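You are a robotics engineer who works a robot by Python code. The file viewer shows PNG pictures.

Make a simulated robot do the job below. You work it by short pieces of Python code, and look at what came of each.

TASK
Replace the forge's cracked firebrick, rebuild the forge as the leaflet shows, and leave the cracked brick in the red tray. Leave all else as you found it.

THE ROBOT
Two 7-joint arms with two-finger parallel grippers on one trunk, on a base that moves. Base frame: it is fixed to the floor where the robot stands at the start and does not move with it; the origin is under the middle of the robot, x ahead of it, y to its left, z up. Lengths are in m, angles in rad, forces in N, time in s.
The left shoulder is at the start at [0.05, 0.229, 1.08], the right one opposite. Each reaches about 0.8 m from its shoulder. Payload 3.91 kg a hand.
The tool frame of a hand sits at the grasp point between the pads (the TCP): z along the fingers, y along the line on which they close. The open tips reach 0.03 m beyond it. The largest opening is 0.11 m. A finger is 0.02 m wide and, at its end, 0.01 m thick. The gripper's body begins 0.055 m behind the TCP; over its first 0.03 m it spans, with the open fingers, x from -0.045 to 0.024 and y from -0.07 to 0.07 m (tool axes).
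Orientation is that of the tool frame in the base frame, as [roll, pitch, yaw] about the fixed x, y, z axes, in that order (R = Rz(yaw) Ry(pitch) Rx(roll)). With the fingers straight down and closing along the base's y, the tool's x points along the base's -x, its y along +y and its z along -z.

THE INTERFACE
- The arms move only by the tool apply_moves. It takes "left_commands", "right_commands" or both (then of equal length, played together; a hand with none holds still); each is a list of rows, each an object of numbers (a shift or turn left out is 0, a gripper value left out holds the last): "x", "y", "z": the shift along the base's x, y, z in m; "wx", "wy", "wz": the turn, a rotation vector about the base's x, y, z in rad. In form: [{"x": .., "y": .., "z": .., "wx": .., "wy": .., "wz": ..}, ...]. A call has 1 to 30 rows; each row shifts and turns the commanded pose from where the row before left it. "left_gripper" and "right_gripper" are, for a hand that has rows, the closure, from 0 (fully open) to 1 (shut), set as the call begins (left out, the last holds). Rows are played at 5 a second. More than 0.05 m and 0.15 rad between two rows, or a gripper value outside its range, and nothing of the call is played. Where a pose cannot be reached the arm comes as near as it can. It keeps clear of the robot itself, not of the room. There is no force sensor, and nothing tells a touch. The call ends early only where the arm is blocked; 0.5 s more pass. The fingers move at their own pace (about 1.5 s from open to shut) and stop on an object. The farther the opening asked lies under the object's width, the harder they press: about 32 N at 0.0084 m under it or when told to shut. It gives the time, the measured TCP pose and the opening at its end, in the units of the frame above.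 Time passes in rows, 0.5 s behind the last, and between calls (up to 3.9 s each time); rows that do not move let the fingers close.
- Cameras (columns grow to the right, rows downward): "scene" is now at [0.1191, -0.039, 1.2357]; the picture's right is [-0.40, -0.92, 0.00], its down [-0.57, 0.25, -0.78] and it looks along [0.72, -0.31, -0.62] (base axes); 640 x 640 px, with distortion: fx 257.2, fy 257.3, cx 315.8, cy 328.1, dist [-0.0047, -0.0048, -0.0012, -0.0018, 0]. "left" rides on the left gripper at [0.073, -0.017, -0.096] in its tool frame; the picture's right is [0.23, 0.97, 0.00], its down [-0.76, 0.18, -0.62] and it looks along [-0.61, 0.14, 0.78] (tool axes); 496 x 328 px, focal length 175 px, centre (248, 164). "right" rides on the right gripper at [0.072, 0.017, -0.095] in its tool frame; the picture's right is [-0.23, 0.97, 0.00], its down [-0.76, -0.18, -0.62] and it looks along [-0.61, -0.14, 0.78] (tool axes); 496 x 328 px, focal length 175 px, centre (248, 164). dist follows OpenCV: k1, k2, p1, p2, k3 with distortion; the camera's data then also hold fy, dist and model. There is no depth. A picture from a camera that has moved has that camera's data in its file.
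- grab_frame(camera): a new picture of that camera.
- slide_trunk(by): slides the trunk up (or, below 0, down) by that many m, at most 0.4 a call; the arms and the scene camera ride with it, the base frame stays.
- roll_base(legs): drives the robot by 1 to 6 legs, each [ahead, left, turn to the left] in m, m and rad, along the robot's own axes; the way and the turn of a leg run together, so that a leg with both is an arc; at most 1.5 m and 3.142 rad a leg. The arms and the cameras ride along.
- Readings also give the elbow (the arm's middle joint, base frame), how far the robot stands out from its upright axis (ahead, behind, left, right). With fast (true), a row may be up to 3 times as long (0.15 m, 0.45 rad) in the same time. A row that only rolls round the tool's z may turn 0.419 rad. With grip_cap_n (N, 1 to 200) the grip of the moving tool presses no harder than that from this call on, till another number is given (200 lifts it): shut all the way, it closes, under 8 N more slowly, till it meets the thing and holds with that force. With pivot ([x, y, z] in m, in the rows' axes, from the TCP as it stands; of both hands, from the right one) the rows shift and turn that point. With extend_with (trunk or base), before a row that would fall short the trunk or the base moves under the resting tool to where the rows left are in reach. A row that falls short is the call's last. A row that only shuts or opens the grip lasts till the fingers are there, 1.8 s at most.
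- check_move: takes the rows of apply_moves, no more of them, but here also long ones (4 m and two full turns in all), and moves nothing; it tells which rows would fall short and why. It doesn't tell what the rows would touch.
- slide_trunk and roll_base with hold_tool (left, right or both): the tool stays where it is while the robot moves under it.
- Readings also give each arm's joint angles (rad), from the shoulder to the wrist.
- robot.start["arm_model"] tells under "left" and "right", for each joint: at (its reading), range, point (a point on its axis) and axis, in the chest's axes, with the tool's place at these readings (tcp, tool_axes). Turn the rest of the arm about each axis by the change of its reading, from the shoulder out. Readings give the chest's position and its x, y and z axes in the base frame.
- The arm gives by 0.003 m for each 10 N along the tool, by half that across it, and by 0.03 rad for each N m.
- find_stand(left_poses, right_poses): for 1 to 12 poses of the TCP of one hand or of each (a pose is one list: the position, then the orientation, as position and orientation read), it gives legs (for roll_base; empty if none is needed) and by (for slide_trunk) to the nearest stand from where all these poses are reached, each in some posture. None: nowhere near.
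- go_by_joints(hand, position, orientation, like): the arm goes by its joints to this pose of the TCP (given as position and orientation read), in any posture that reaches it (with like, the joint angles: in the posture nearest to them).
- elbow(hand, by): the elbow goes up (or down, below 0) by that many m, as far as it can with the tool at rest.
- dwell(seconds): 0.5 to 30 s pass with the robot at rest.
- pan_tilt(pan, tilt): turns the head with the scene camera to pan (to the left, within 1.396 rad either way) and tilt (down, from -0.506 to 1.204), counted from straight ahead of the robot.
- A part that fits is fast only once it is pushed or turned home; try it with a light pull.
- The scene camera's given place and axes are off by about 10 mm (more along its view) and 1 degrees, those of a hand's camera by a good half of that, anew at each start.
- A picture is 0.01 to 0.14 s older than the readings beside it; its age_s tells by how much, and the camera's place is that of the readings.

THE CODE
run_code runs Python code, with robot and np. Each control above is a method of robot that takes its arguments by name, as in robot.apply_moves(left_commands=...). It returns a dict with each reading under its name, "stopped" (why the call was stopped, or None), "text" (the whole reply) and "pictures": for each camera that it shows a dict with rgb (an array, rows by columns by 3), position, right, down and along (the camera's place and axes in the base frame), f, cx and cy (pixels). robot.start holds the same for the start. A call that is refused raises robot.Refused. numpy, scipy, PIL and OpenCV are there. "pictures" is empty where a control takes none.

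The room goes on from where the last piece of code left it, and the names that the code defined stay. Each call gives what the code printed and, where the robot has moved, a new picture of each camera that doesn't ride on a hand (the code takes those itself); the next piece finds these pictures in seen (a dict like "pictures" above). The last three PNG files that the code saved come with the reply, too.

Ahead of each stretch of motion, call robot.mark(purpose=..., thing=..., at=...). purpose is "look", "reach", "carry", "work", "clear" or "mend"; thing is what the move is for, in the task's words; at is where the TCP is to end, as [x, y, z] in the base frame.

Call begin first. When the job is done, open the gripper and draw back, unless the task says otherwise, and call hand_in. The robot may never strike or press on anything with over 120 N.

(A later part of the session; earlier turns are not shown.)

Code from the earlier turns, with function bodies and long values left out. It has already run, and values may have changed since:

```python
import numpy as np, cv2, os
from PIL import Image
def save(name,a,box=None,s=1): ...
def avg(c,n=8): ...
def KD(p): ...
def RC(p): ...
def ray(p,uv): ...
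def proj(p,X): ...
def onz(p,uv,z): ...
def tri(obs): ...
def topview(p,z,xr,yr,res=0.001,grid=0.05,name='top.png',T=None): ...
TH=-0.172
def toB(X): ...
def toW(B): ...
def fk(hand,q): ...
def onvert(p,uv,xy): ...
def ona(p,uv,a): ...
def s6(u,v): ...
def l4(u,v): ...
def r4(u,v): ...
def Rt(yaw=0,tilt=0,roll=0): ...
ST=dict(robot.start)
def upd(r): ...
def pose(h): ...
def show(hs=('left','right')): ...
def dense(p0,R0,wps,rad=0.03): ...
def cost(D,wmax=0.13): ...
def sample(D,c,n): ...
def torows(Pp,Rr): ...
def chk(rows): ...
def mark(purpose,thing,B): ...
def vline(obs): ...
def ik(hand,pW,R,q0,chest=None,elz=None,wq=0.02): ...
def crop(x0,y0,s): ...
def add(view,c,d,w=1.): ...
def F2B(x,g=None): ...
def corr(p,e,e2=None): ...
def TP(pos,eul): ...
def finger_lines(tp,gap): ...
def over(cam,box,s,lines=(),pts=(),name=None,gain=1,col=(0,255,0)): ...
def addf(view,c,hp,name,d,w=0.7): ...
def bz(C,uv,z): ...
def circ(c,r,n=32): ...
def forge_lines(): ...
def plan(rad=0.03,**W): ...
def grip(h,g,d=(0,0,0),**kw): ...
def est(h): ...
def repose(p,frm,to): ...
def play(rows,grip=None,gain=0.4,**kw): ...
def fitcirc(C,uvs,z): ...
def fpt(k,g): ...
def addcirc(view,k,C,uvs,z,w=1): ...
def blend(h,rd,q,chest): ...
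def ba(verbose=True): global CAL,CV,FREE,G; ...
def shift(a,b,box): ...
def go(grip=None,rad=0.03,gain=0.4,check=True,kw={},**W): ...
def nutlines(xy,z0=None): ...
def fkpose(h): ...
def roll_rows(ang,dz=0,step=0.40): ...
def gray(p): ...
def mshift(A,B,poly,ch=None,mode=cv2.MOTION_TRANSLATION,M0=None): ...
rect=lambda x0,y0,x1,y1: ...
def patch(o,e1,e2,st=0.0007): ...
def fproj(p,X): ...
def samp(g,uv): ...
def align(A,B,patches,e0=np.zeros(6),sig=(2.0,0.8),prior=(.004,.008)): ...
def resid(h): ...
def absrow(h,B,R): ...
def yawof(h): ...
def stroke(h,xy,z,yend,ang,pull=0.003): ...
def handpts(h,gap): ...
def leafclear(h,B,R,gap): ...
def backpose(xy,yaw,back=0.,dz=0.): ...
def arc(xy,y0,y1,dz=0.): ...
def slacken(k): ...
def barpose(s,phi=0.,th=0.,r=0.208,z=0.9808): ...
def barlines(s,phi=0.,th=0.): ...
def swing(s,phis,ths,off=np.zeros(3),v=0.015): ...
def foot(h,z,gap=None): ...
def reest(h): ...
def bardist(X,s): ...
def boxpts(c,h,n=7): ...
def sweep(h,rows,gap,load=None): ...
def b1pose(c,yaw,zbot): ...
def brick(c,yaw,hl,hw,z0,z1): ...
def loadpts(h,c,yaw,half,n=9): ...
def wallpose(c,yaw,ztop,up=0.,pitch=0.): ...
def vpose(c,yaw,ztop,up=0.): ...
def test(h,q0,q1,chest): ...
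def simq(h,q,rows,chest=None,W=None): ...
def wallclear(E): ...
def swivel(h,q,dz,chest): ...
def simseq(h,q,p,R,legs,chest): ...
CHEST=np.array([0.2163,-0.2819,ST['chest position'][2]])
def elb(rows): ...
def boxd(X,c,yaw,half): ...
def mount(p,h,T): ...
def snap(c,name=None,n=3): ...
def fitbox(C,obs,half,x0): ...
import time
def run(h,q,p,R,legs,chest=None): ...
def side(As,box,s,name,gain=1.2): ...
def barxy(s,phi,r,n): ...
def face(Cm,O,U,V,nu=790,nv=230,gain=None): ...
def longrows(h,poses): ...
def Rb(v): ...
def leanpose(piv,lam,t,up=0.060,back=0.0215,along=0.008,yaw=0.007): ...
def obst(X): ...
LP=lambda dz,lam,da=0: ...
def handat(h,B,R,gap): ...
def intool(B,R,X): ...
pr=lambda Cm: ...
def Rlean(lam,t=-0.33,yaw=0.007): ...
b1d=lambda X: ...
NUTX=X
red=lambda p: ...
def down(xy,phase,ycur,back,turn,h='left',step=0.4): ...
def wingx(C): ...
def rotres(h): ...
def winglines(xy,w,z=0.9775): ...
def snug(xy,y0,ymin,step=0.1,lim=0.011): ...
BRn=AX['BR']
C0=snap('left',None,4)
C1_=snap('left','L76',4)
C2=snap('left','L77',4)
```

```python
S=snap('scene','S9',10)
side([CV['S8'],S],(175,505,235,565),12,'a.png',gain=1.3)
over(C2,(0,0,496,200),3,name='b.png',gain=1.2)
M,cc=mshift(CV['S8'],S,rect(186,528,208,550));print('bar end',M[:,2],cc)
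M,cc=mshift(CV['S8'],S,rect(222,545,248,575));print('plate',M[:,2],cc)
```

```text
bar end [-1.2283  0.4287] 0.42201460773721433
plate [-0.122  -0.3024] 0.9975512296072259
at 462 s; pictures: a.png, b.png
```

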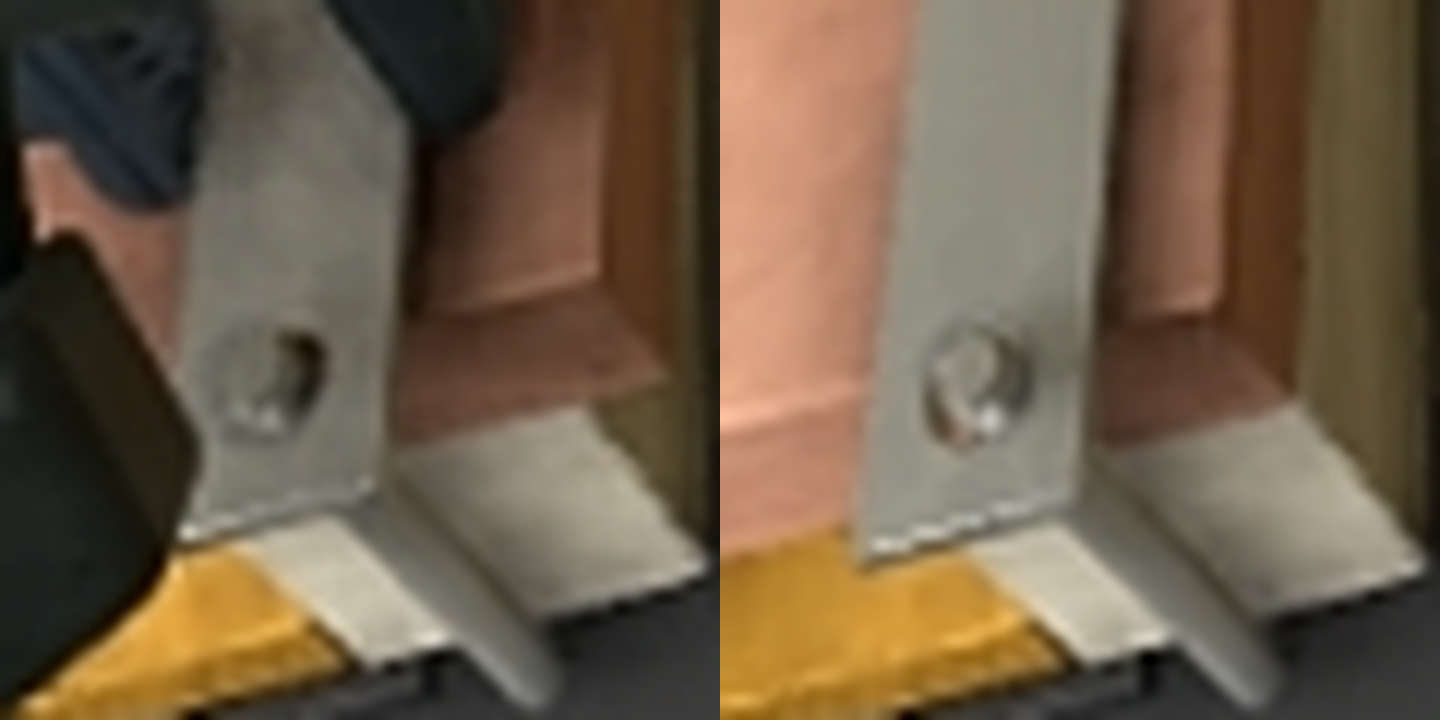

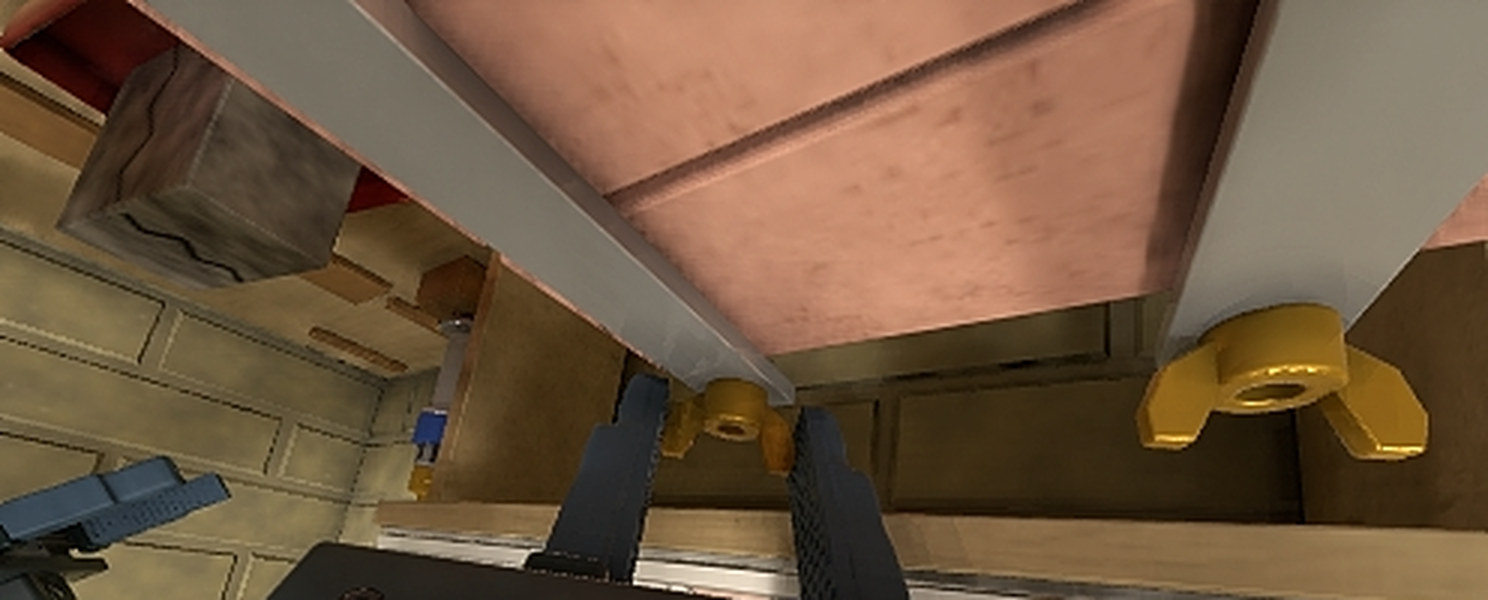

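```python
print(NUTX,ST['robot x, y, heading'])
def fs(h,P,R):
    r=robot.find_stand(**{h+'_poses':[[*map(float,P),*map(float,R.as_euler('xyz'))]]});return r.get('legs'),r.get('by')
def Rw_(yaw,tilt): return Rt(yaw-TH,tilt)   # yaw in the base frame
for h in('left','right'):
  for z in (0.47,0.48,0.50,0.53,0.56,0.6):
    print(h,z,[fs(h,[*NUTX[:2],z],Rw_(y,t)) for y,t in ((0,0),(np.pi/2,0),(np.pi,0),(-np.pi/2,0),(np.pi,0.5),(-np.pi/2,0.5))])
```

```text
[ 0.4467 -0.1998  0.4454] [0.2178, -0.2818, -0.002]
left 0.47 [([[-0.075, -0.15, 0.0]], -0.2), ([[-0.075, -0.075, 0.0]], -0.2), ([[-0.075, -0.075, 0.0]], -0.2), ([[-0.075, -0.075, 0.0]], -0.2), ([[-0.075, -0.075, 0.0]], -0.3), ([[-0.075, -0.075, 0.0]], -0.2)]
left 0.48 [([[-0.075, 0.0, 0.0]], -0.2), ([[-0.075, 0.0, 0.0]], -0.2), ([[-0.075, 0.0, 0.0]], -0.2), ([[-0.075, 0.0, 0.0]], -0.2), ([[-0.075, 0.0, 0.0]], -0.3), ([[-0.075, -0.075, 0.0]], -0.2)]
left 0.5 [([[-0.075, 0.0, 0.0]], -0.2), ([[-0.075, 0.0, 0.0]], -0.2), ([[-0.075, 0.0, 0.0]], -0.2), ([[-0.075, 0.0, 0.0]], -0.2), ([[-0.075, 0.0, 0.0]], -0.3), ([[-0.075, 0.0, 0.0]], -0.2)]
left 0.53 [([[-0.075, 0.0, 0.0]], -0.2), ([[-0.075, 0.0, 0.0]], -0.2), ([], -0.2), ([[-0.075, 0.0, 0.0]], -0.2), ([[-0.075, 0.0, 0.0]], -0.3), ([[-0.075, 0.0, 0.0]], -0.2)]
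left 0.56 [([], -0.3), ([[-0.075, -0.075, 0.0]], -0.1), ([], -0.1), ([[-0.075, -0.075, 0.0]], -0.1), ([[-0.075, -0.075, 0.0]], -0.2), ([[-0.075, 0.0, 0.0]], -0.2)]
left 0.6 [([], -0.2), ([[-0.075, 0.0, 0.0]], -0.1), ([], -0.1), ([[-0.075, 0.0, 0.0]], -0.1), ([[-0.075, 0.0, 0.0]], -0.2), ([[-0.075, 0.0, 0.0]], -0.1)]
right 0.47 [([[-0.15, 0.15, 0.0]], -0.3), ([[-0.15, 0.15, 0.0]], -0.3), ([[-0.075, 0.0, 0.0]], -0.4), ([[-0.15, 0.15, 0.0]], -0.3), ([[-0.15, 0.225, 0.0]], -0.4), ([[-0.15, 0.15, 0.0]], -0.4)]
right 0.48 [([[-0.15, 0.15, 0.0]], -0.3), ([[-0.075, 0.075, 0.0]], -0.3), ([[-0.075, 0.075, 0.0]], -0.3), ([[-0.075, 0.075, 0.0]], -0.3), ([[-0.075, 0.075, 0.0]], -0.4), ([[-0.075, 0.075, 0.0]], -0.4)]
right 0.5 [([[-0.15, 0.075, 0.0]], -0.3), ([[-0.075, 0.0, 0.0]], -0.3), ([[-0.075, 0.0, 0.0]], -0.3), ([[-0.075, 0.0, 0.0]], -0.3), ([[-0.075, 0.075, 0.0]], -0.4), ([[-0.075, 0.075, 0.0]], -0.4)]
right 0.53 [([], -0.4), ([[-0.075, 0.075, 0.0]], -0.2), ([], -0.2), ([[-0.075, 0.075, 0.0]], -0.2), ([[-0.075, 0.075, 0.0]], -0.3), ([[-0.075, 0.075, 0.0]], -0.3)]
right 0.56 [([], -0.4), ([[-0.075, 0.075, 0.0]], -0.2), ([], -0.2), ([[-0.075, 0.075, 0.0]], -0.2), ([[-0.075, 0.075, 0.0]], -0.3), ([[-0.075, 0.075, 0.0]], -0.3)]
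right 0.6 [([], -0.3), ([[-0.075, 0.0, 0.0]], -0.2), ([], -0.2), ([[-0.075, 0.0, 0.0]], -0.2), ([[-0.075, 0.075, 0.0]], -0.3), ([[-0.075, 0.075, 0.0]], -0.3)]
at 462 s; pictures: scene
```

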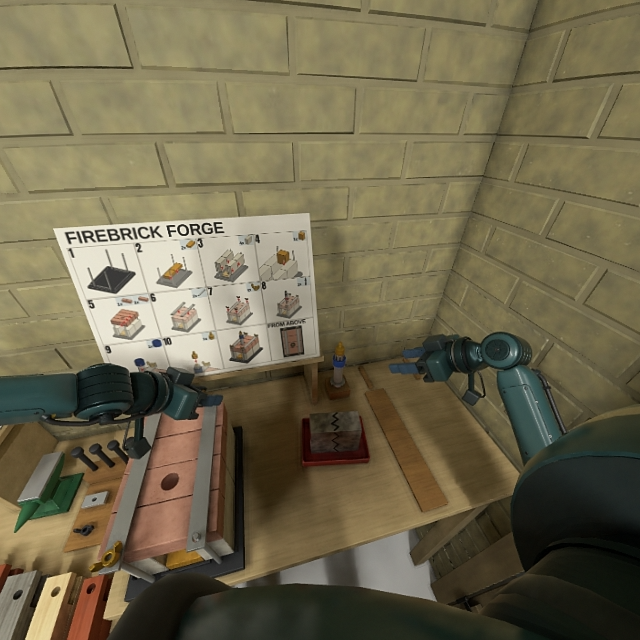

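```python
NB=toB(NUTX)
for z in (0.47,0.48,0.49,0.50,0.52):
    for y,t in ((np.pi,0),(0,0)):
        ps=[(np.array([0.6,-0.1,1.05]),Rt(0.3,0)),(np.array([0.56,-0.12,1.0]),Rw_(y/2,0)),(np.array([0.56,-0.12,0.7]),Rw_(y*0.999,0)),(np.array([*NB[:2],z]),Rw_(y*0.999,t))]
        print(z,round(y,2),robot.check_move(left_commands=longrows('left',ps))['text'])
```

```text
0.47 3.14 left hand would fall short: row 4 (row 4: the arm is stretched; short by 0.049 m and 0.0 rad; no clear posture reaches the last pose from here; it does with the base -0.1 m ahead and 0.0 to the left and the trunk moved by -0.15; with extend_with the robot looks for a place from which the rows are in reach)
0.47 0 left hand would fall short: row 4 (row 4: the arm would meet the robot's body; short by 0.096 m and 0.0 rad; no clear posture reaches the last pose from here; it does with the base -0.1 m ahead and 0.0 to the left and the trunk moved by -0.15; with extend_with the robot looks for a place from which the rows are in reach)
0.48 3.14 left hand would fall short: row 4 (row 4: the arm would meet the robot's body; short by 0.038 m and 0.0 rad; no clear posture reaches the last pose from here; it does with the base -0.071 m ahead and 0.071 to the left and the trunk moved by -0.15; with extend_with the robot looks for a place from which the rows are in reach)
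0.48 0 left hand would fall short: row 4 (row 4: the arm would meet the robot's body; short by 0.092 m and 0.0 rad; no clear posture reaches the last pose from here; it does with the base -0.071 m ahead and 0.071 to the left and the trunk moved by -0.15; with extend_with the robot looks for a place from which the rows are in reach)
0.49 3.14 left hand would fall short: row 4 (row 4: the arm would meet the robot's body; short by 0.031 m and 0.0 rad; no clear posture reaches the last pose from here; it does with the base -0.071 m ahead and 0.071 to the left and the trunk moved by -0.15; with extend_with the robot looks for a place from which the rows are in reach)
0.49 0 left hand would fall short: row 4 (row 4: the arm would meet the robot's body; short by 0.089 m and 0.0 rad; no clear posture reaches the last pose from here; it does with the base -0.071 m ahead and 0.071 to the left and the trunk moved by -0.15; with extend_with the robot looks for a place from which the rows are in reach)
0.5 3.14 left hand would fall short: row 4 (row 4: the arm would meet the robot's body; short by 0.022 m and 0.0 rad; no clear posture reaches the last pose from here; it does with the base -0.071 m ahead and 0.071 to the left and the trunk moved by -0.15; with extend_with the robot looks for a place from which the rows are in reach)
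0.5 0 left hand would fall short: row 4 (row 4: the arm would meet the robot's body; short by 0.085 m and 0.0 rad; no clear posture reaches the last pose from here; it does with the base -0.071 m ahead and 0.071 to the left and the trunk moved by -0.15; with extend_with the robot looks for a place from which the rows are in reach)
0.52 3.14 every row is in reach
0.52 0 left hand would fall short: row 4 (row 4: the arm would meet the robot's body; short by 0.08 m and 0.0 rad; the last pose is in reach with the trunk moved by -0.35 m; with extend_with the robot looks for a place from which the rows are in reach)
at 462 s; pictures: scene
```

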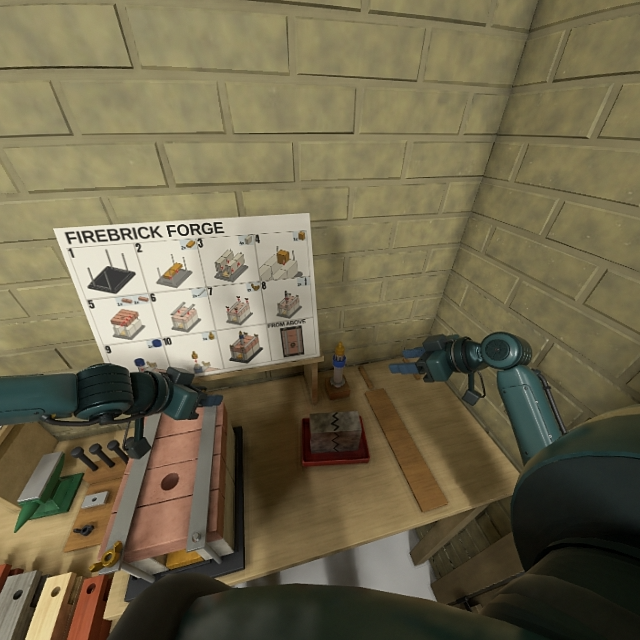

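```python
def nutpix(Cm,X,r=9):
    u,v=proj(Cm,X)[0];x0,y0=int(u)-r,int(v)-r
    if x0<0 or y0<0 or x0+2*r>496 or y0+2*r>328: return None
    return over(Cm,(x0,y0,x0+2*r,y0+2*r),14,pts=[toB(X)])
ks=['L26','L27','L49','L50','L54','L55','L63','L51'];ims=[nutpix(CV[k],NUTX) for k in ks]
Image.fromarray(np.vstack([np.hstack(ims[:4]),np.hstack(ims[4:])])).save('a.png')
for k in ks: print(k,toB(CV[k]['position']).round(3),proj(CV[k],NUTX)[0].round(1))
bx=np.array(ST['robot x, y, heading'][:2]);rad_=np.arctan2(*(NUTX[:2]-bx)[::-1]);print(rad_)
def lowest(h,R,lo=0.44,hi=0.60):
    zt=R.as_matrix()[:,2]
    ok=lambda z:fs(h,np.array([*NUTX[:2],z])-0.025*zt,R)[0]==[]
    if not ok(hi): return None
    for i in range(5):
        m=(lo+hi)/2
        if ok(m): hi=m
        else: lo=m
    return round(hi,3)
for t in (0,0.3,0.6,0.9,1.2):
    print(t,[lowest('left',Rw_(rad_+np.pi+dy,t)) for dy in (0,0.8,1.5)])
```

```text
Traceback (most recent call last):
  File "code181", line 6, in <module>
    Image.fromarray(np.vstack([np.hstack(ims[:4]),np.hstack(ims[4:])])).save('a.png')
                                                  ~~~~~~~~~^^^^^^^^^
ValueError: all the input arrays must have same number of dimensions, but the array at index 0 has 3 dimension(s) and the array at index 3 has 1 dimension(s)
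at 462 s; pictures: none, as the robot has not moved
```

```python
ks=[k for k in ['L26','L27','L49','L50','L54','L55','L63','L62','L51'] if nutpix(CV[k],NUTX) is not None][:8];ims=[nutpix(CV[k],NUTX) for k in ks]
Image.fromarray(np.vstack([np.hstack(ims[:4]),np.hstack(ims[-4:])])).save('a.png')
for k in ks: print(k,toB(CV[k]['position']).round(3),proj(CV[k],NUTX)[0].round(1))
bx=np.array(ST['robot x, y, heading'][:2]);rad_=np.arctan2(*(NUTX[:2]-bx)[::-1]);print(rad_)
def lowest(h,R,lo=0.44,hi=0.60):
    zt=R.as_matrix()[:,2]
    ok=lambda z:fs(h,np.array([*NUTX[:2],z])-0.025*zt,R)[0]==[]
    if not ok(hi): return None
    for i in range(5):
        m=(lo+hi)/2
        if ok(m): hi=m
        else: lo=m
    return round(hi,3)
t0=time.time()
for t in (0,0.3,0.6,0.9,1.2):
    print(t,[lowest('left',Rw_(rad_+np.pi+dy,t)) for dy in (0,0.8,1.5)],round(time.time()-t0))
```

```text
L26 [ 0.521 -0.218  1.147] [274.  53.]
L27 [ 0.489 -0.118  1.165] [233.4 100.4]
L49 [0.507 0.093 1.08 ] [171.9  29.2]
L50 [ 0.5   -0.027  1.101] [213.8  26.1]
L54 [ 0.5   -0.136  1.102] [249.7  37.1]
L55 [ 0.489 -0.136  1.08 ] [253.   20.2]
L63 [0.516 0.065 1.092] [223.2  87.2]
L62 [0.515 0.065 1.103] [223.8  87. ]
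0.3439497937998877
0 [0.58, 0.58, 0.58] 10
0.3 [0.58, 0.585, 0.6] 19
0.6 [0.58, 0.585, None] 27
0.9 [0.58, 0.585, None] 36
1.2 [0.58, 0.585, None] 43
at 462 s; pictures: scene, a.png
```

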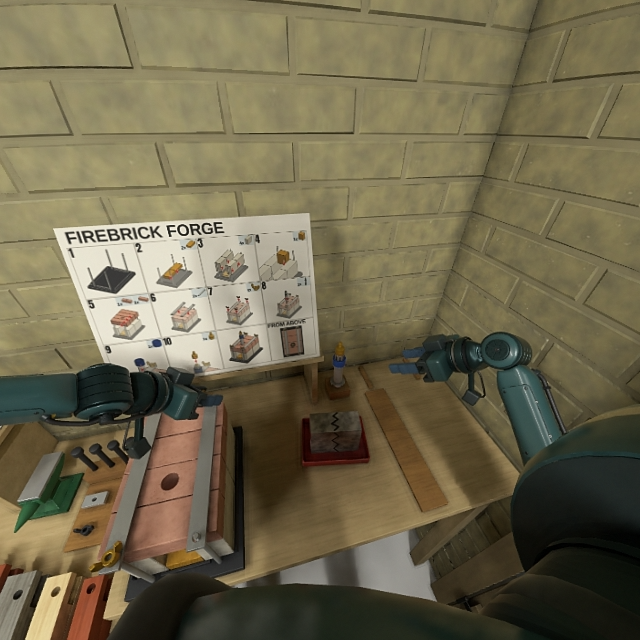

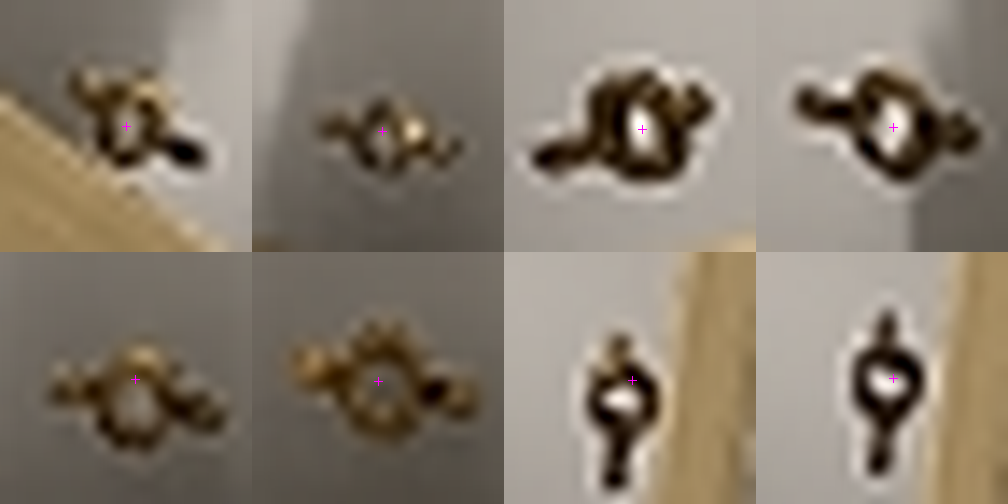

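```python
def reachable(h,Pw,R):
    ps=[(np.array([0.6,-0.1,1.05]),Rt(0.3,0)),(np.array([0.58,-0.12,0.95]),Rt(1.7,0)),(toB(Pw)+[0.08,0,0.25],Rt(3.0,0)),(toB(Pw),R)]
    t=robot.check_move(**{h+'_commands':longrows(h,ps)})['text']
    return 'no clear posture' not in t and 'with the base' not in t,t
def lowest(h,R,xy=None,lo=0.43,hi=0.56,n=5):
    xy=NUTX[:2] if xy is None else xy;zt=R.as_matrix()[:,2]
    ok=lambda z:reachable(h,np.array([*xy,z])-0.025*zt,R)[0]
    if not ok(hi): return None
    for i in range(n):
        m=(lo+hi)/2
        if ok(m): hi=m
        else: lo=m
    return round(hi,3)
t0=time.time()
for t in (0,0.4,0.8,1.2,1.5):
    print(t,[lowest('left',Rw_(rad_+np.pi+dy,t)) for dy in (0,0.8)],round(time.time()-t0))
```

```text
0 [None, None] 3
0.4 [None, None] 5
0.8 [None, None] 7
1.2 [None, None] 10
1.5 [None, None] 13
at 462 s; pictures: scene
```

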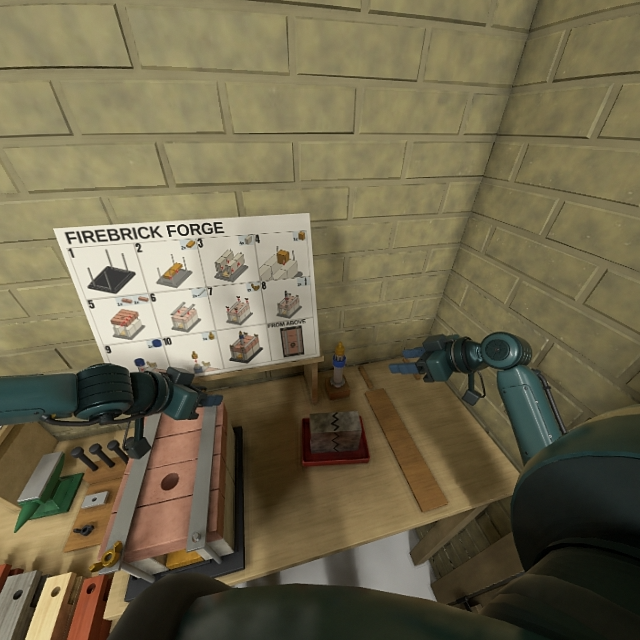

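```python
for y in (np.pi,3.49,2.8):
  for z in (0.585,0.52):
    print(round(y,2),z,reachable('left',np.array([*NUTX[:2],z]),Rw_(y,0))[1])
print(NUTX,NB,toB(NUTX))
```

```text
3.14 0.585 every row is in reach
3.14 0.52 every row is in reach
3.49 0.585 left hand would fall short: row 4 (row 4: the arm would meet the robot's body; short by 0.019 m and 0.052 rad; no clear posture reaches the last pose from here; it does with the base -0.071 m ahead and -0.071 to the left; with extend_with the robot looks for a place from which the rows are in reach)
3.49 0.52 left hand would fall short: row 4 (row 4: the arm would meet the robot's body; short by 0.029 m and 0.07 rad; no clear posture reaches the last pose from here; it does with the base -0.071 m ahead and 0.071 to the left and the trunk moved by -0.15; with extend_with the robot looks for a place from which the rows are in reach)
2.8 0.585 left hand would fall short: row 4 (row 4: the arm would meet the robot's body; short by 0.019 m and 0.0 rad; no clear posture reaches the last pose from here; it does with the base -0.071 m ahead and -0.071 to the left; with extend_with the robot looks for a place from which the rows are in reach)
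2.8 0.52 left hand would fall short: row 4 (row 4: the arm would meet the robot's body; short by 0.036 m and 0.0 rad; no clear posture reaches the last pose from here; it does with the base -0.071 m ahead and 0.071 to the left and the trunk moved by -0.15; with extend_with the robot looks for a place from which the rows are in reach)
[ 0.4467 -0.1998  0.4454] [ 0.4743 -0.1204  0.4454] [ 0.4743 -0.1204  0.4454]
at 462 s; pictures: scene
```

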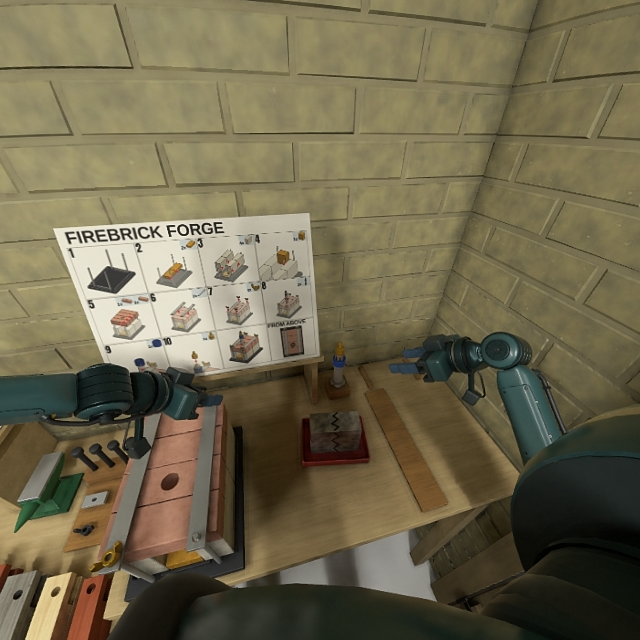

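```python
t0=time.time()
for t in (0,0.2,0.4,0.7,1.0,1.3):
    print(t,[lowest('left',Rw_(np.pi+dy,t),n=6) for dy in (0,0.35)],round(time.time()-t0))
```

```text
0 [0.493, None] 9
0.2 [0.487, None] 17
0.4 [0.458, None] 26
0.7 [0.46, None] 33
1.0 [0.46, None] 42
1.3 [0.46, None] 52
at 462 s; pictures: scene
```

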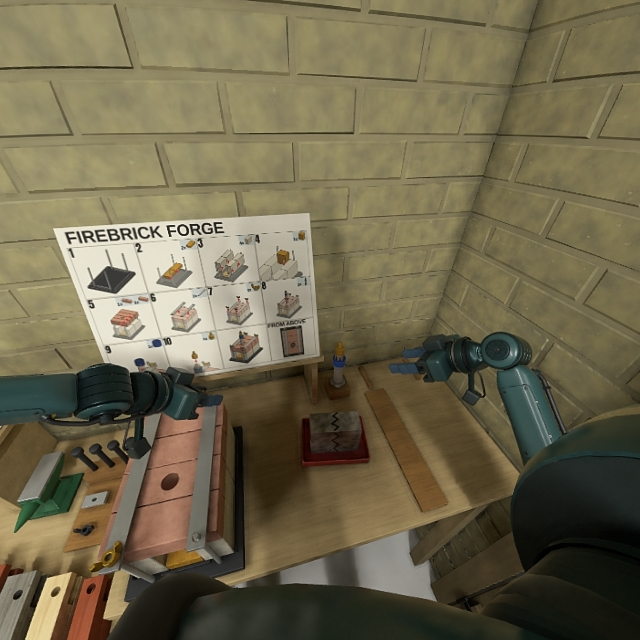

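```python
def wdir(k,u1,u2,z=0.460):
    Cm=CV[k];u,v=proj(Cm,NUTX)[0];x0,y0=int(u)-9,int(v)-9
    A_,B_=[onz(Cm,(x0+p[0]/14,y0+p[1]/14),z) for p in (u1,u2)];d=B_-A_;return round(float(np.arctan2(d[1],d[0])),3),round(float(np.linalg.norm(d)),4)
print('wing dir (base frame)',wdir('L50',(800-756,100),(968-756,133)),wdir('L49',(535-504,158),(708-504,100)),wdir('L55',(298-252,362-252),(472-252,403-252)),wdir('L62',(887-756,315-252),(877-756,470-252)))
mark('clear','back right wing nut',backpose(BRn,-0.72,back=0.05)[0])
grip('left',0.048,gain=0.3)
HOLD=np.array([0.61,-0.11,1.08])
pth=[(*backpose(BRn,-0.70,back=0.05),0.025),(np.array([0.66,-0.09,1.06]),Rt(0.0,0.35)),(HOLD,Rt(1.2,0))]
rows=plan(left=pth,rad=0.03);print(obst(sweep('left',rows['left'],0.048)))
go(left=pth,rad=0.03,gain=0.5)
C=snap('left','L78',4);over(C,(0,0,496,230),3,name='a.png',gain=1.1)
S=snap('scene','S10',6);over(S,(80,380,400,600),3.5,name='b.png',gain=1.2);show();BASE0=list(ST['robot x, y, heading']);print(BASE0,ST['stands out'])
```

```text
wing dir (base frame) (1.478, 0.0341) (1.442, 0.0382) (1.452, 0.0347) (-1.668, 0.037)
  left read-est mm [-0.6  0.3  0.5] mrad [ 2. -3. -2.] | fk-est [ 0.   0.6 -0.1] [ 1. -4. -2.] gap 0.0474
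{'burner': 0.269, 'cracked': 0.1891, 'barR': 0.0058, 'barL': 0.033, 'leaf': 0.0042, 'rodFR': 0.094, 'rodFL': 0.102, 'roof': 0.0107, 'wallR': 0.0925, 'wallL': 0.0841, 'b2': 0.2396, 'zmin': 0.96}
left n 20  |J6| max 1.22 end [0.512 0.157 1.369] q [ 2.    0.45 -1.98  2.04 -1.31  1.22 -0.66]
  left read-est mm [ 0.5  0.4 -0.1] mrad [-2.  1. -0.] | fk-est [ 0.4 -0.1 -0.5] [-1.  0. -0.] gap 0.0474
left B [ 0.6105 -0.1096  1.0799] z [-0.001 -0.002 -1.   ] yaw 1.200 gap 0.0474 elbB [0.511 0.156 1.367] q [1.993, 0.454, -1.983, 2.035, -1.312, 1.218, -0.658]
right B [ 0.7509 -0.5609  1.0012] z [ 0.645  0.442 -0.623] yaw 0.596 gap 0.0549 elbB [ 0.361 -0.602  0.984] q [-0.11, 0.452, 0.555, 2.002, 1.068, -1.368, -0.616]
t 467.5 stopped None chest [ 0.2616 -0.2404  1.2584]
[0.2177, -0.2818, -0.002] [0.469, 0.295, 0.414, 0.513]
at 468 s; pictures: scene, a.png, b.png
```

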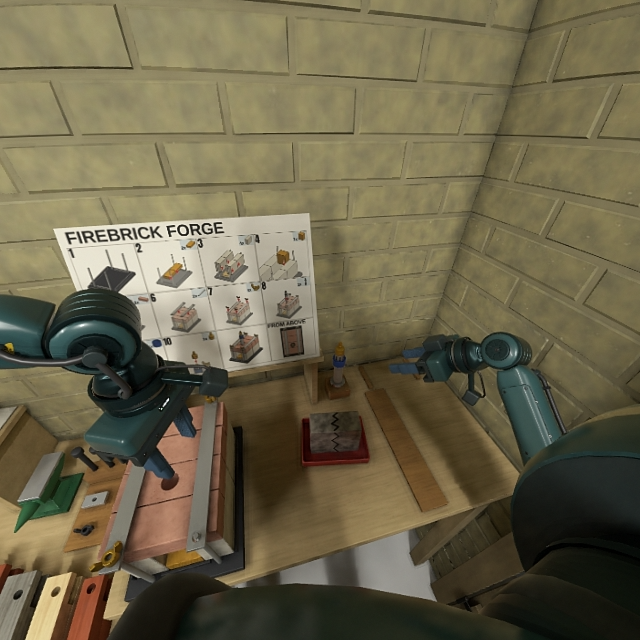

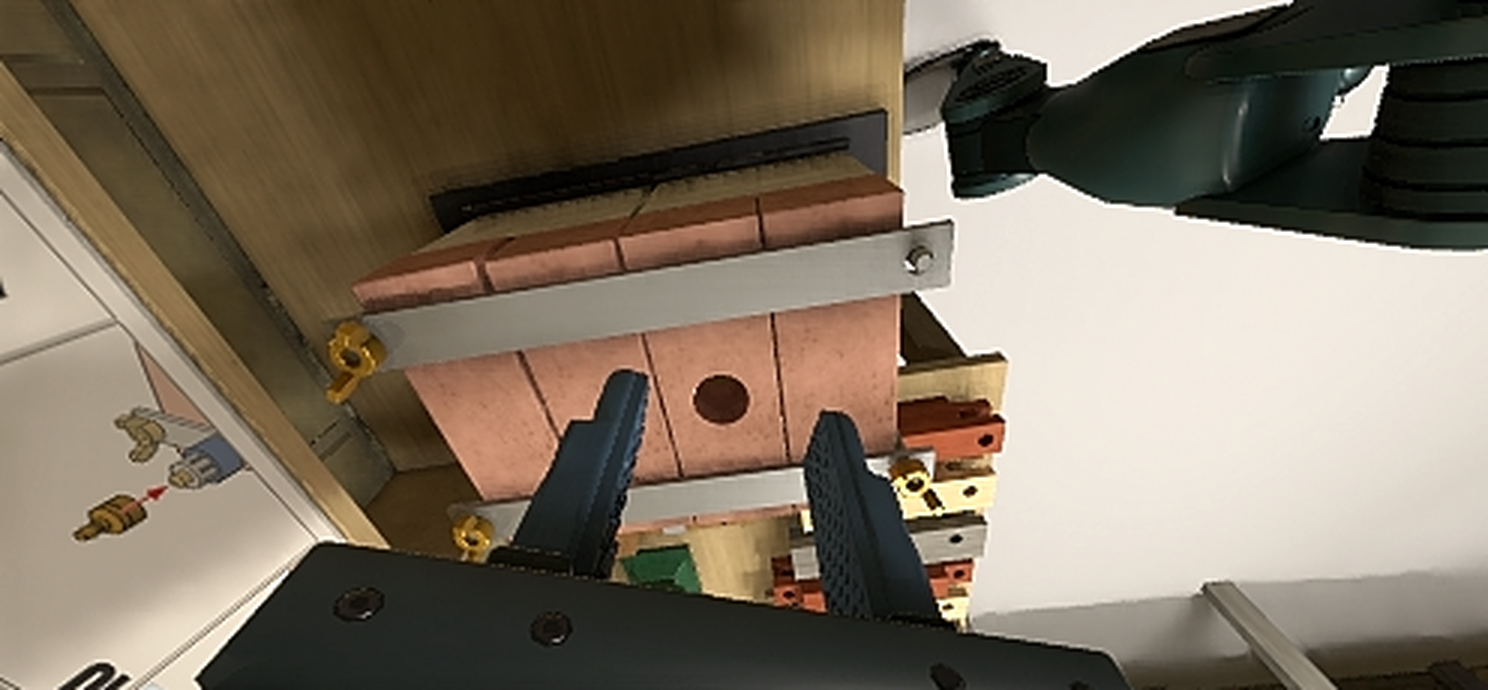

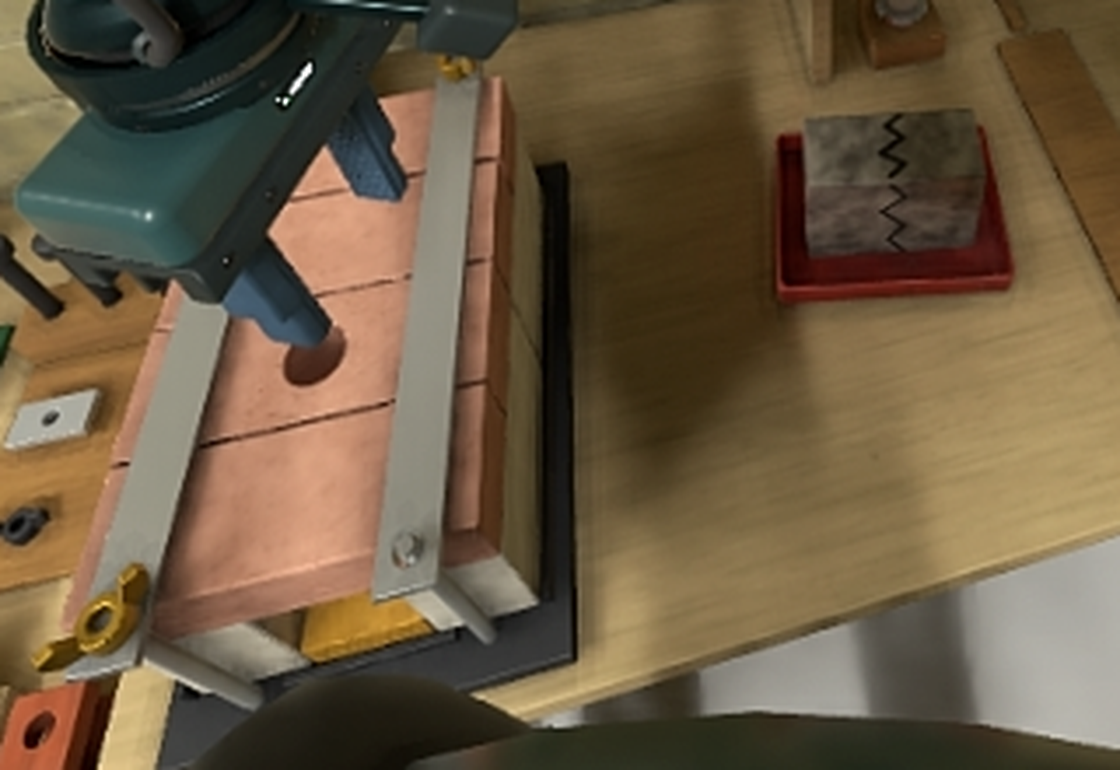

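```python
import inspect
show()
r=robot.grab_frame(camera='scene')
print(r['text'])
from PIL import Image
Image.fromarray(r['pictures']['scene']['rgb']).resize((1280,1280),Image.LANCZOS).save('sc.png')
```

```text
left B [ 0.6105 -0.1096  1.0799] z [-0.001 -0.002 -1.   ] yaw 1.200 gap 0.0474 elbB [0.511 0.156 1.367] q [1.993, 0.454, -1.983, 2.035, -1.312, 1.218, -0.658]
right B [ 0.7509 -0.5609  1.0012] z [ 0.645  0.442 -0.623] yaw 0.596 gap 0.0549 elbB [ 0.361 -0.602  0.984] q [-0.11, 0.452, 0.555, 2.002, 1.068, -1.368, -0.616]
t 467.5 stopped None chest [ 0.2616 -0.2404  1.2584]
taken
at 468 s; pictures: sc.png
```

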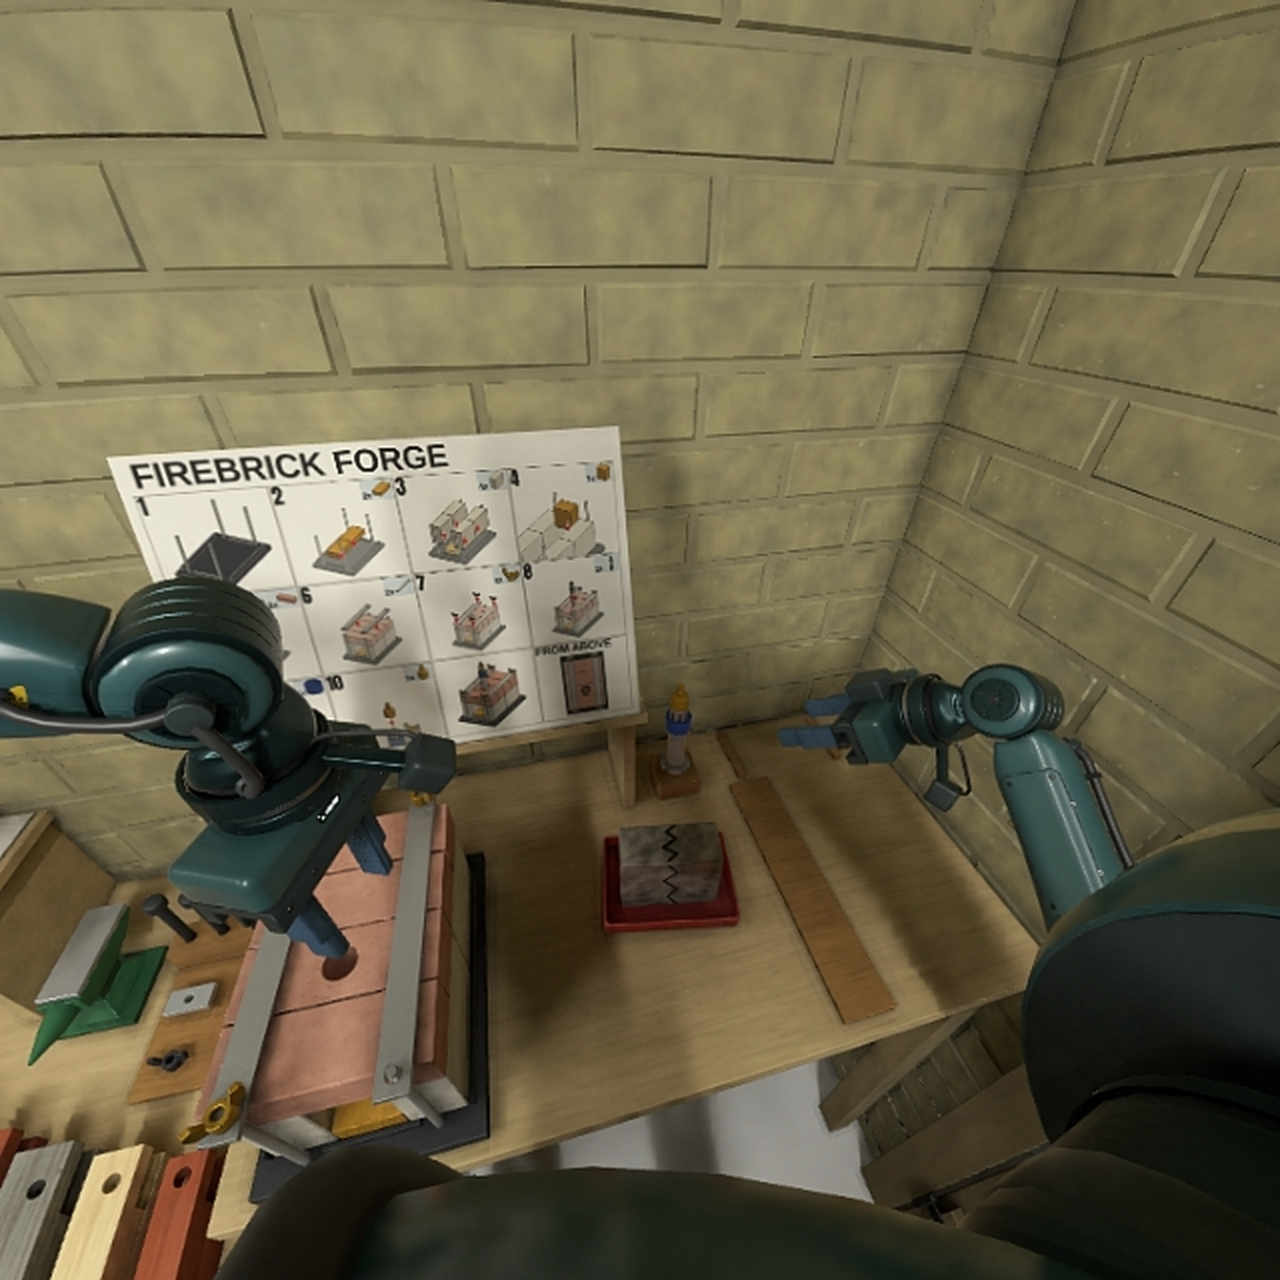

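```python
print({k:v for k,v in ST.items()})
for c in ('left','right'):
    q=snap(c,'pre_'+c)
    Image.fromarray(np.clip(q['rgb'].astype(float)*1.4,0,255).astype('uint8')).resize((1240,820),Image.LANCZOS).save(c+'.png')
print(NUTX,BASE0,CHEST)
```

```text
{'stopped': None, 'clock': 467.5, 'left_position': [0.5827, -0.2125, 1.0799], 'left_orientation': [3.141, -0.002, -2.114], 'left_finger_gap': 0.0474, 'left_joint angles': [1.993, 0.454, -1.983, 2.035, -1.312, 1.218, -0.658], 'left_elbow': [0.53, 0.0667, 1.3672], 'right_position': [0.6438, -0.6811, 1.0012], 'right_orientation': [3.133, 0.898, -2.724], 'right_finger_gap': 0.0549, 'right_joint angles': [-0.11, 0.452, 0.555, 2.002, 1.068, -1.368, -0.616], 'right_elbow': [0.253, -0.655, 0.9837], 'trunk travel left (down, up)': [-0.478, 0.025], 'robot x, y, heading': [0.2177, -0.2818, -0.002], 'stands out': [0.469, 0.295, 0.414, 0.513], 'chest position': [0.2166, -0.2816, 1.2584], 'chest axes': [[1.0, -0.0005, 0.0], [0.0005, 1.0, 0.0001], [0.0, -0.0001, 1.0]], 'head pan, tilt': [-0.408, 0.668], "left joints allow a turn about the tool's z of": [2.269, -4.014], "right joints allow a turn about the tool's z of": [3.491, -2.618], 'right hand out of reach, approached as far as the arm can': 'row 1', 'stopped in row 9 (right hand)': 'the arm was blocked; the commanded pose is now the measured one', 'stopped in row 3 (right hand)': 'the arm was blocked; the commanded pose is now the measured one', 'stopped in row 5 (right hand)': 'the arm was blocked; the commanded pose is now the measured one'}
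[ 0.4467 -0.1998  0.4454] [0.2177, -0.2818, -0.002] [ 0.2163 -0.2819  1.2579]
at 468 s; pictures: left.png, right.png
```

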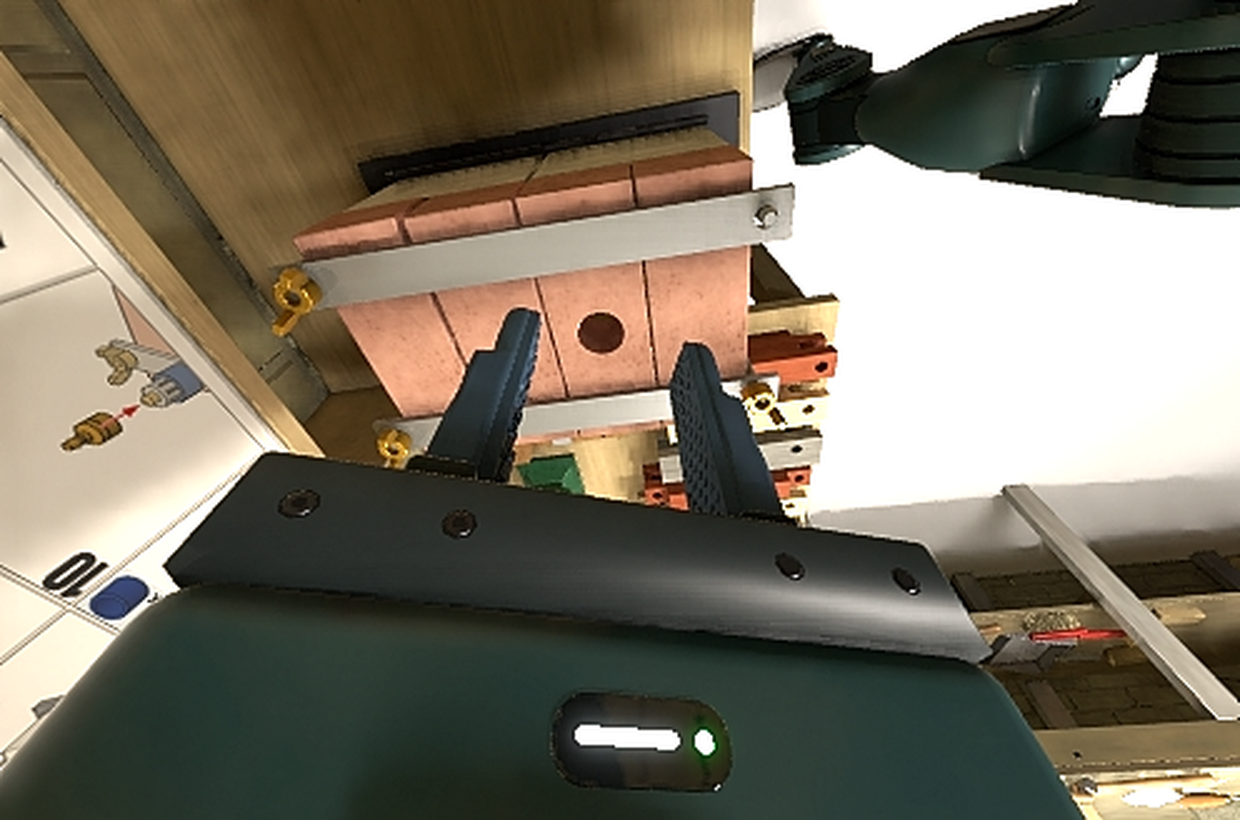

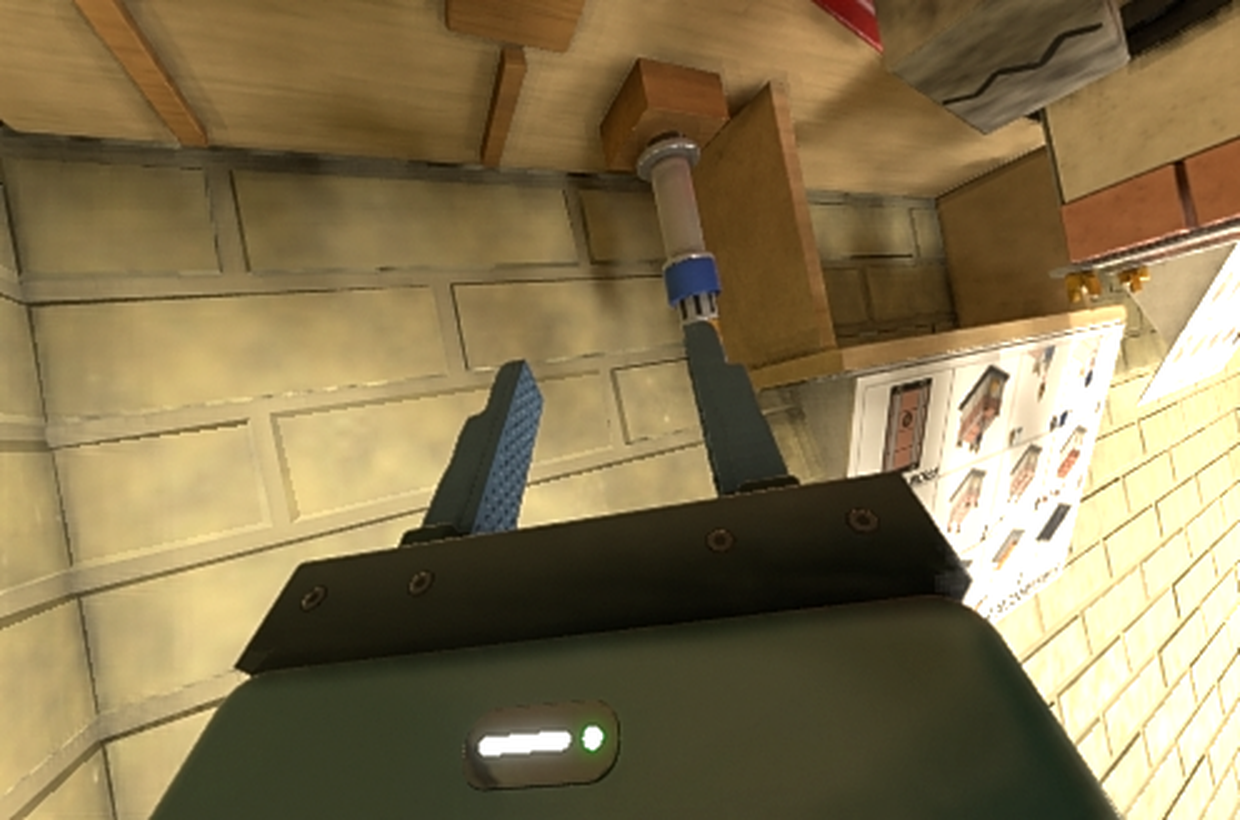

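```python
c1=np.array([BASE0[0]-0.30,BASE0[1]+0.11])
def fpw(c,z=0,r=0.33):
    t=np.linspace(0,2*np.pi,60);return toB(np.c_[c[0]+r*np.cos(t),c[1]+r*np.sin(t),np.full(60,z)])
rear=np.array([c1[0]-0.33,c1[1],0.0])
sc=[]
for k,C in CV.items():
    try:
        Xc=(rear-C['position'])@RC(C).T
        if Xc[2]>0.1:
            uv=proj(C,rear)[0];H,W=C['rgb'].shape[:2]
            if 0<uv[0]<W and 0<uv[1]<H*0.62 and W<600: sc.append((k,uv.round(0),toB(C['position']).round(2)))
    except Exception as e: pass
print(sc)
ims=[]
for k,uv,_ in sc[-6:]:
    C=CV[k];L=fpw(c1);Xc=(toW(L)-C['position'])@RC(C).T;L=L[Xc[:,2]>0.1]
    ims.append(over(C,(0,0,496,328),1.3,lines=[L]))
while len(ims)%2: ims.append(np.zeros_like(ims[0]))
if ims: Image.fromarray(np.vstack([np.hstack(ims[i:i+2]) for i in range(0,len(ims),2)])).save('rear.png')
```

```text
[('L5', array([425.,  40.]), array([ 0.55, -0.09,  1.12])), ('L6', array([429.,  41.]), array([ 0.55, -0.09,  1.09])), ('L7', array([70., 48.]), array([0.52, 0.07, 1.13])), ('L8', array([433.,  94.]), array([ 0.64, -0.3 ,  0.95])), ('L9', array([435.,  95.]), array([ 0.65, -0.3 ,  0.93])), ('L11', array([106.,  99.]), array([ 0.55, -0.04,  1.12])), ('L12', array([424.,  92.]), array([ 0.57, -0.3 ,  0.93])), ('L19', array([381., 116.]), array([ 0.58, -0.1 ,  1.11])), ('L20', array([387., 116.]), array([ 0.58, -0.1 ,  1.07])), ('L22', array([392.,  81.]), array([ 0.57, -0.41,  1.08])), ('L23', array([404.,  79.]), array([ 0.57, -0.41,  1.  ])), ('L24', array([386., 115.]), array([ 0.58, -0.1 ,  1.08])), ('L32', array([462., 118.]), array([ 0.6 , -0.09,  1.17])), ('L36', array([387., 116.]), array([ 0.59, -0.1 ,  1.07])), ('L37', array([387., 117.]), array([ 0.59, -0.1 ,  1.07])), ('L38', array([387., 115.]), array([ 0.58, -0.1 ,  1.07])), ('L39',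 array([387., 116.]), array([ 0.58, -0.1 ,  1.07])), ('L40', array([271., 187.]), array([ 0.67, -0.36,  1.  ])), ('L41', array([271., 191.]), array([ 0.67, -0.36,  0.95])), ('L42', array([271., 191.]), array([ 0.67, -0.36,  0.95])), ('L43', array([271., 189.]), array([ 0.67, -0.36,  0.97])), ('L52', array([449.,  49.]), array([ 0.71, -0.4 ,  1.12])), ('L53', array([457.,  50.]), array([ 0.71, -0.4 ,  1.08])), ('L59', array([432.,  93.]), array([ 0.65, -0.3 ,  0.96])), ('L60', array([435.,  95.]), array([ 0.65, -0.3 ,  0.93])), ('L61', array([435.,  95.]), array([ 0.65, -0.3 ,  0.93])), ('L62', array([68., 48.]), array([0.52, 0.07, 1.1 ])), ('L63', array([66., 48.]), array([0.52, 0.07, 1.09])), ('L65', array([385., 107.]), array([ 0.57, -0.08,  1.09])), ('L66', array([409.,  76.]), array([ 0.56, -0.08,  1.09])), ('L67', array([405.,  81.]), array([ 0.56, -0.08,  1.09]))]
at 468 s; pictures: rear.png
```

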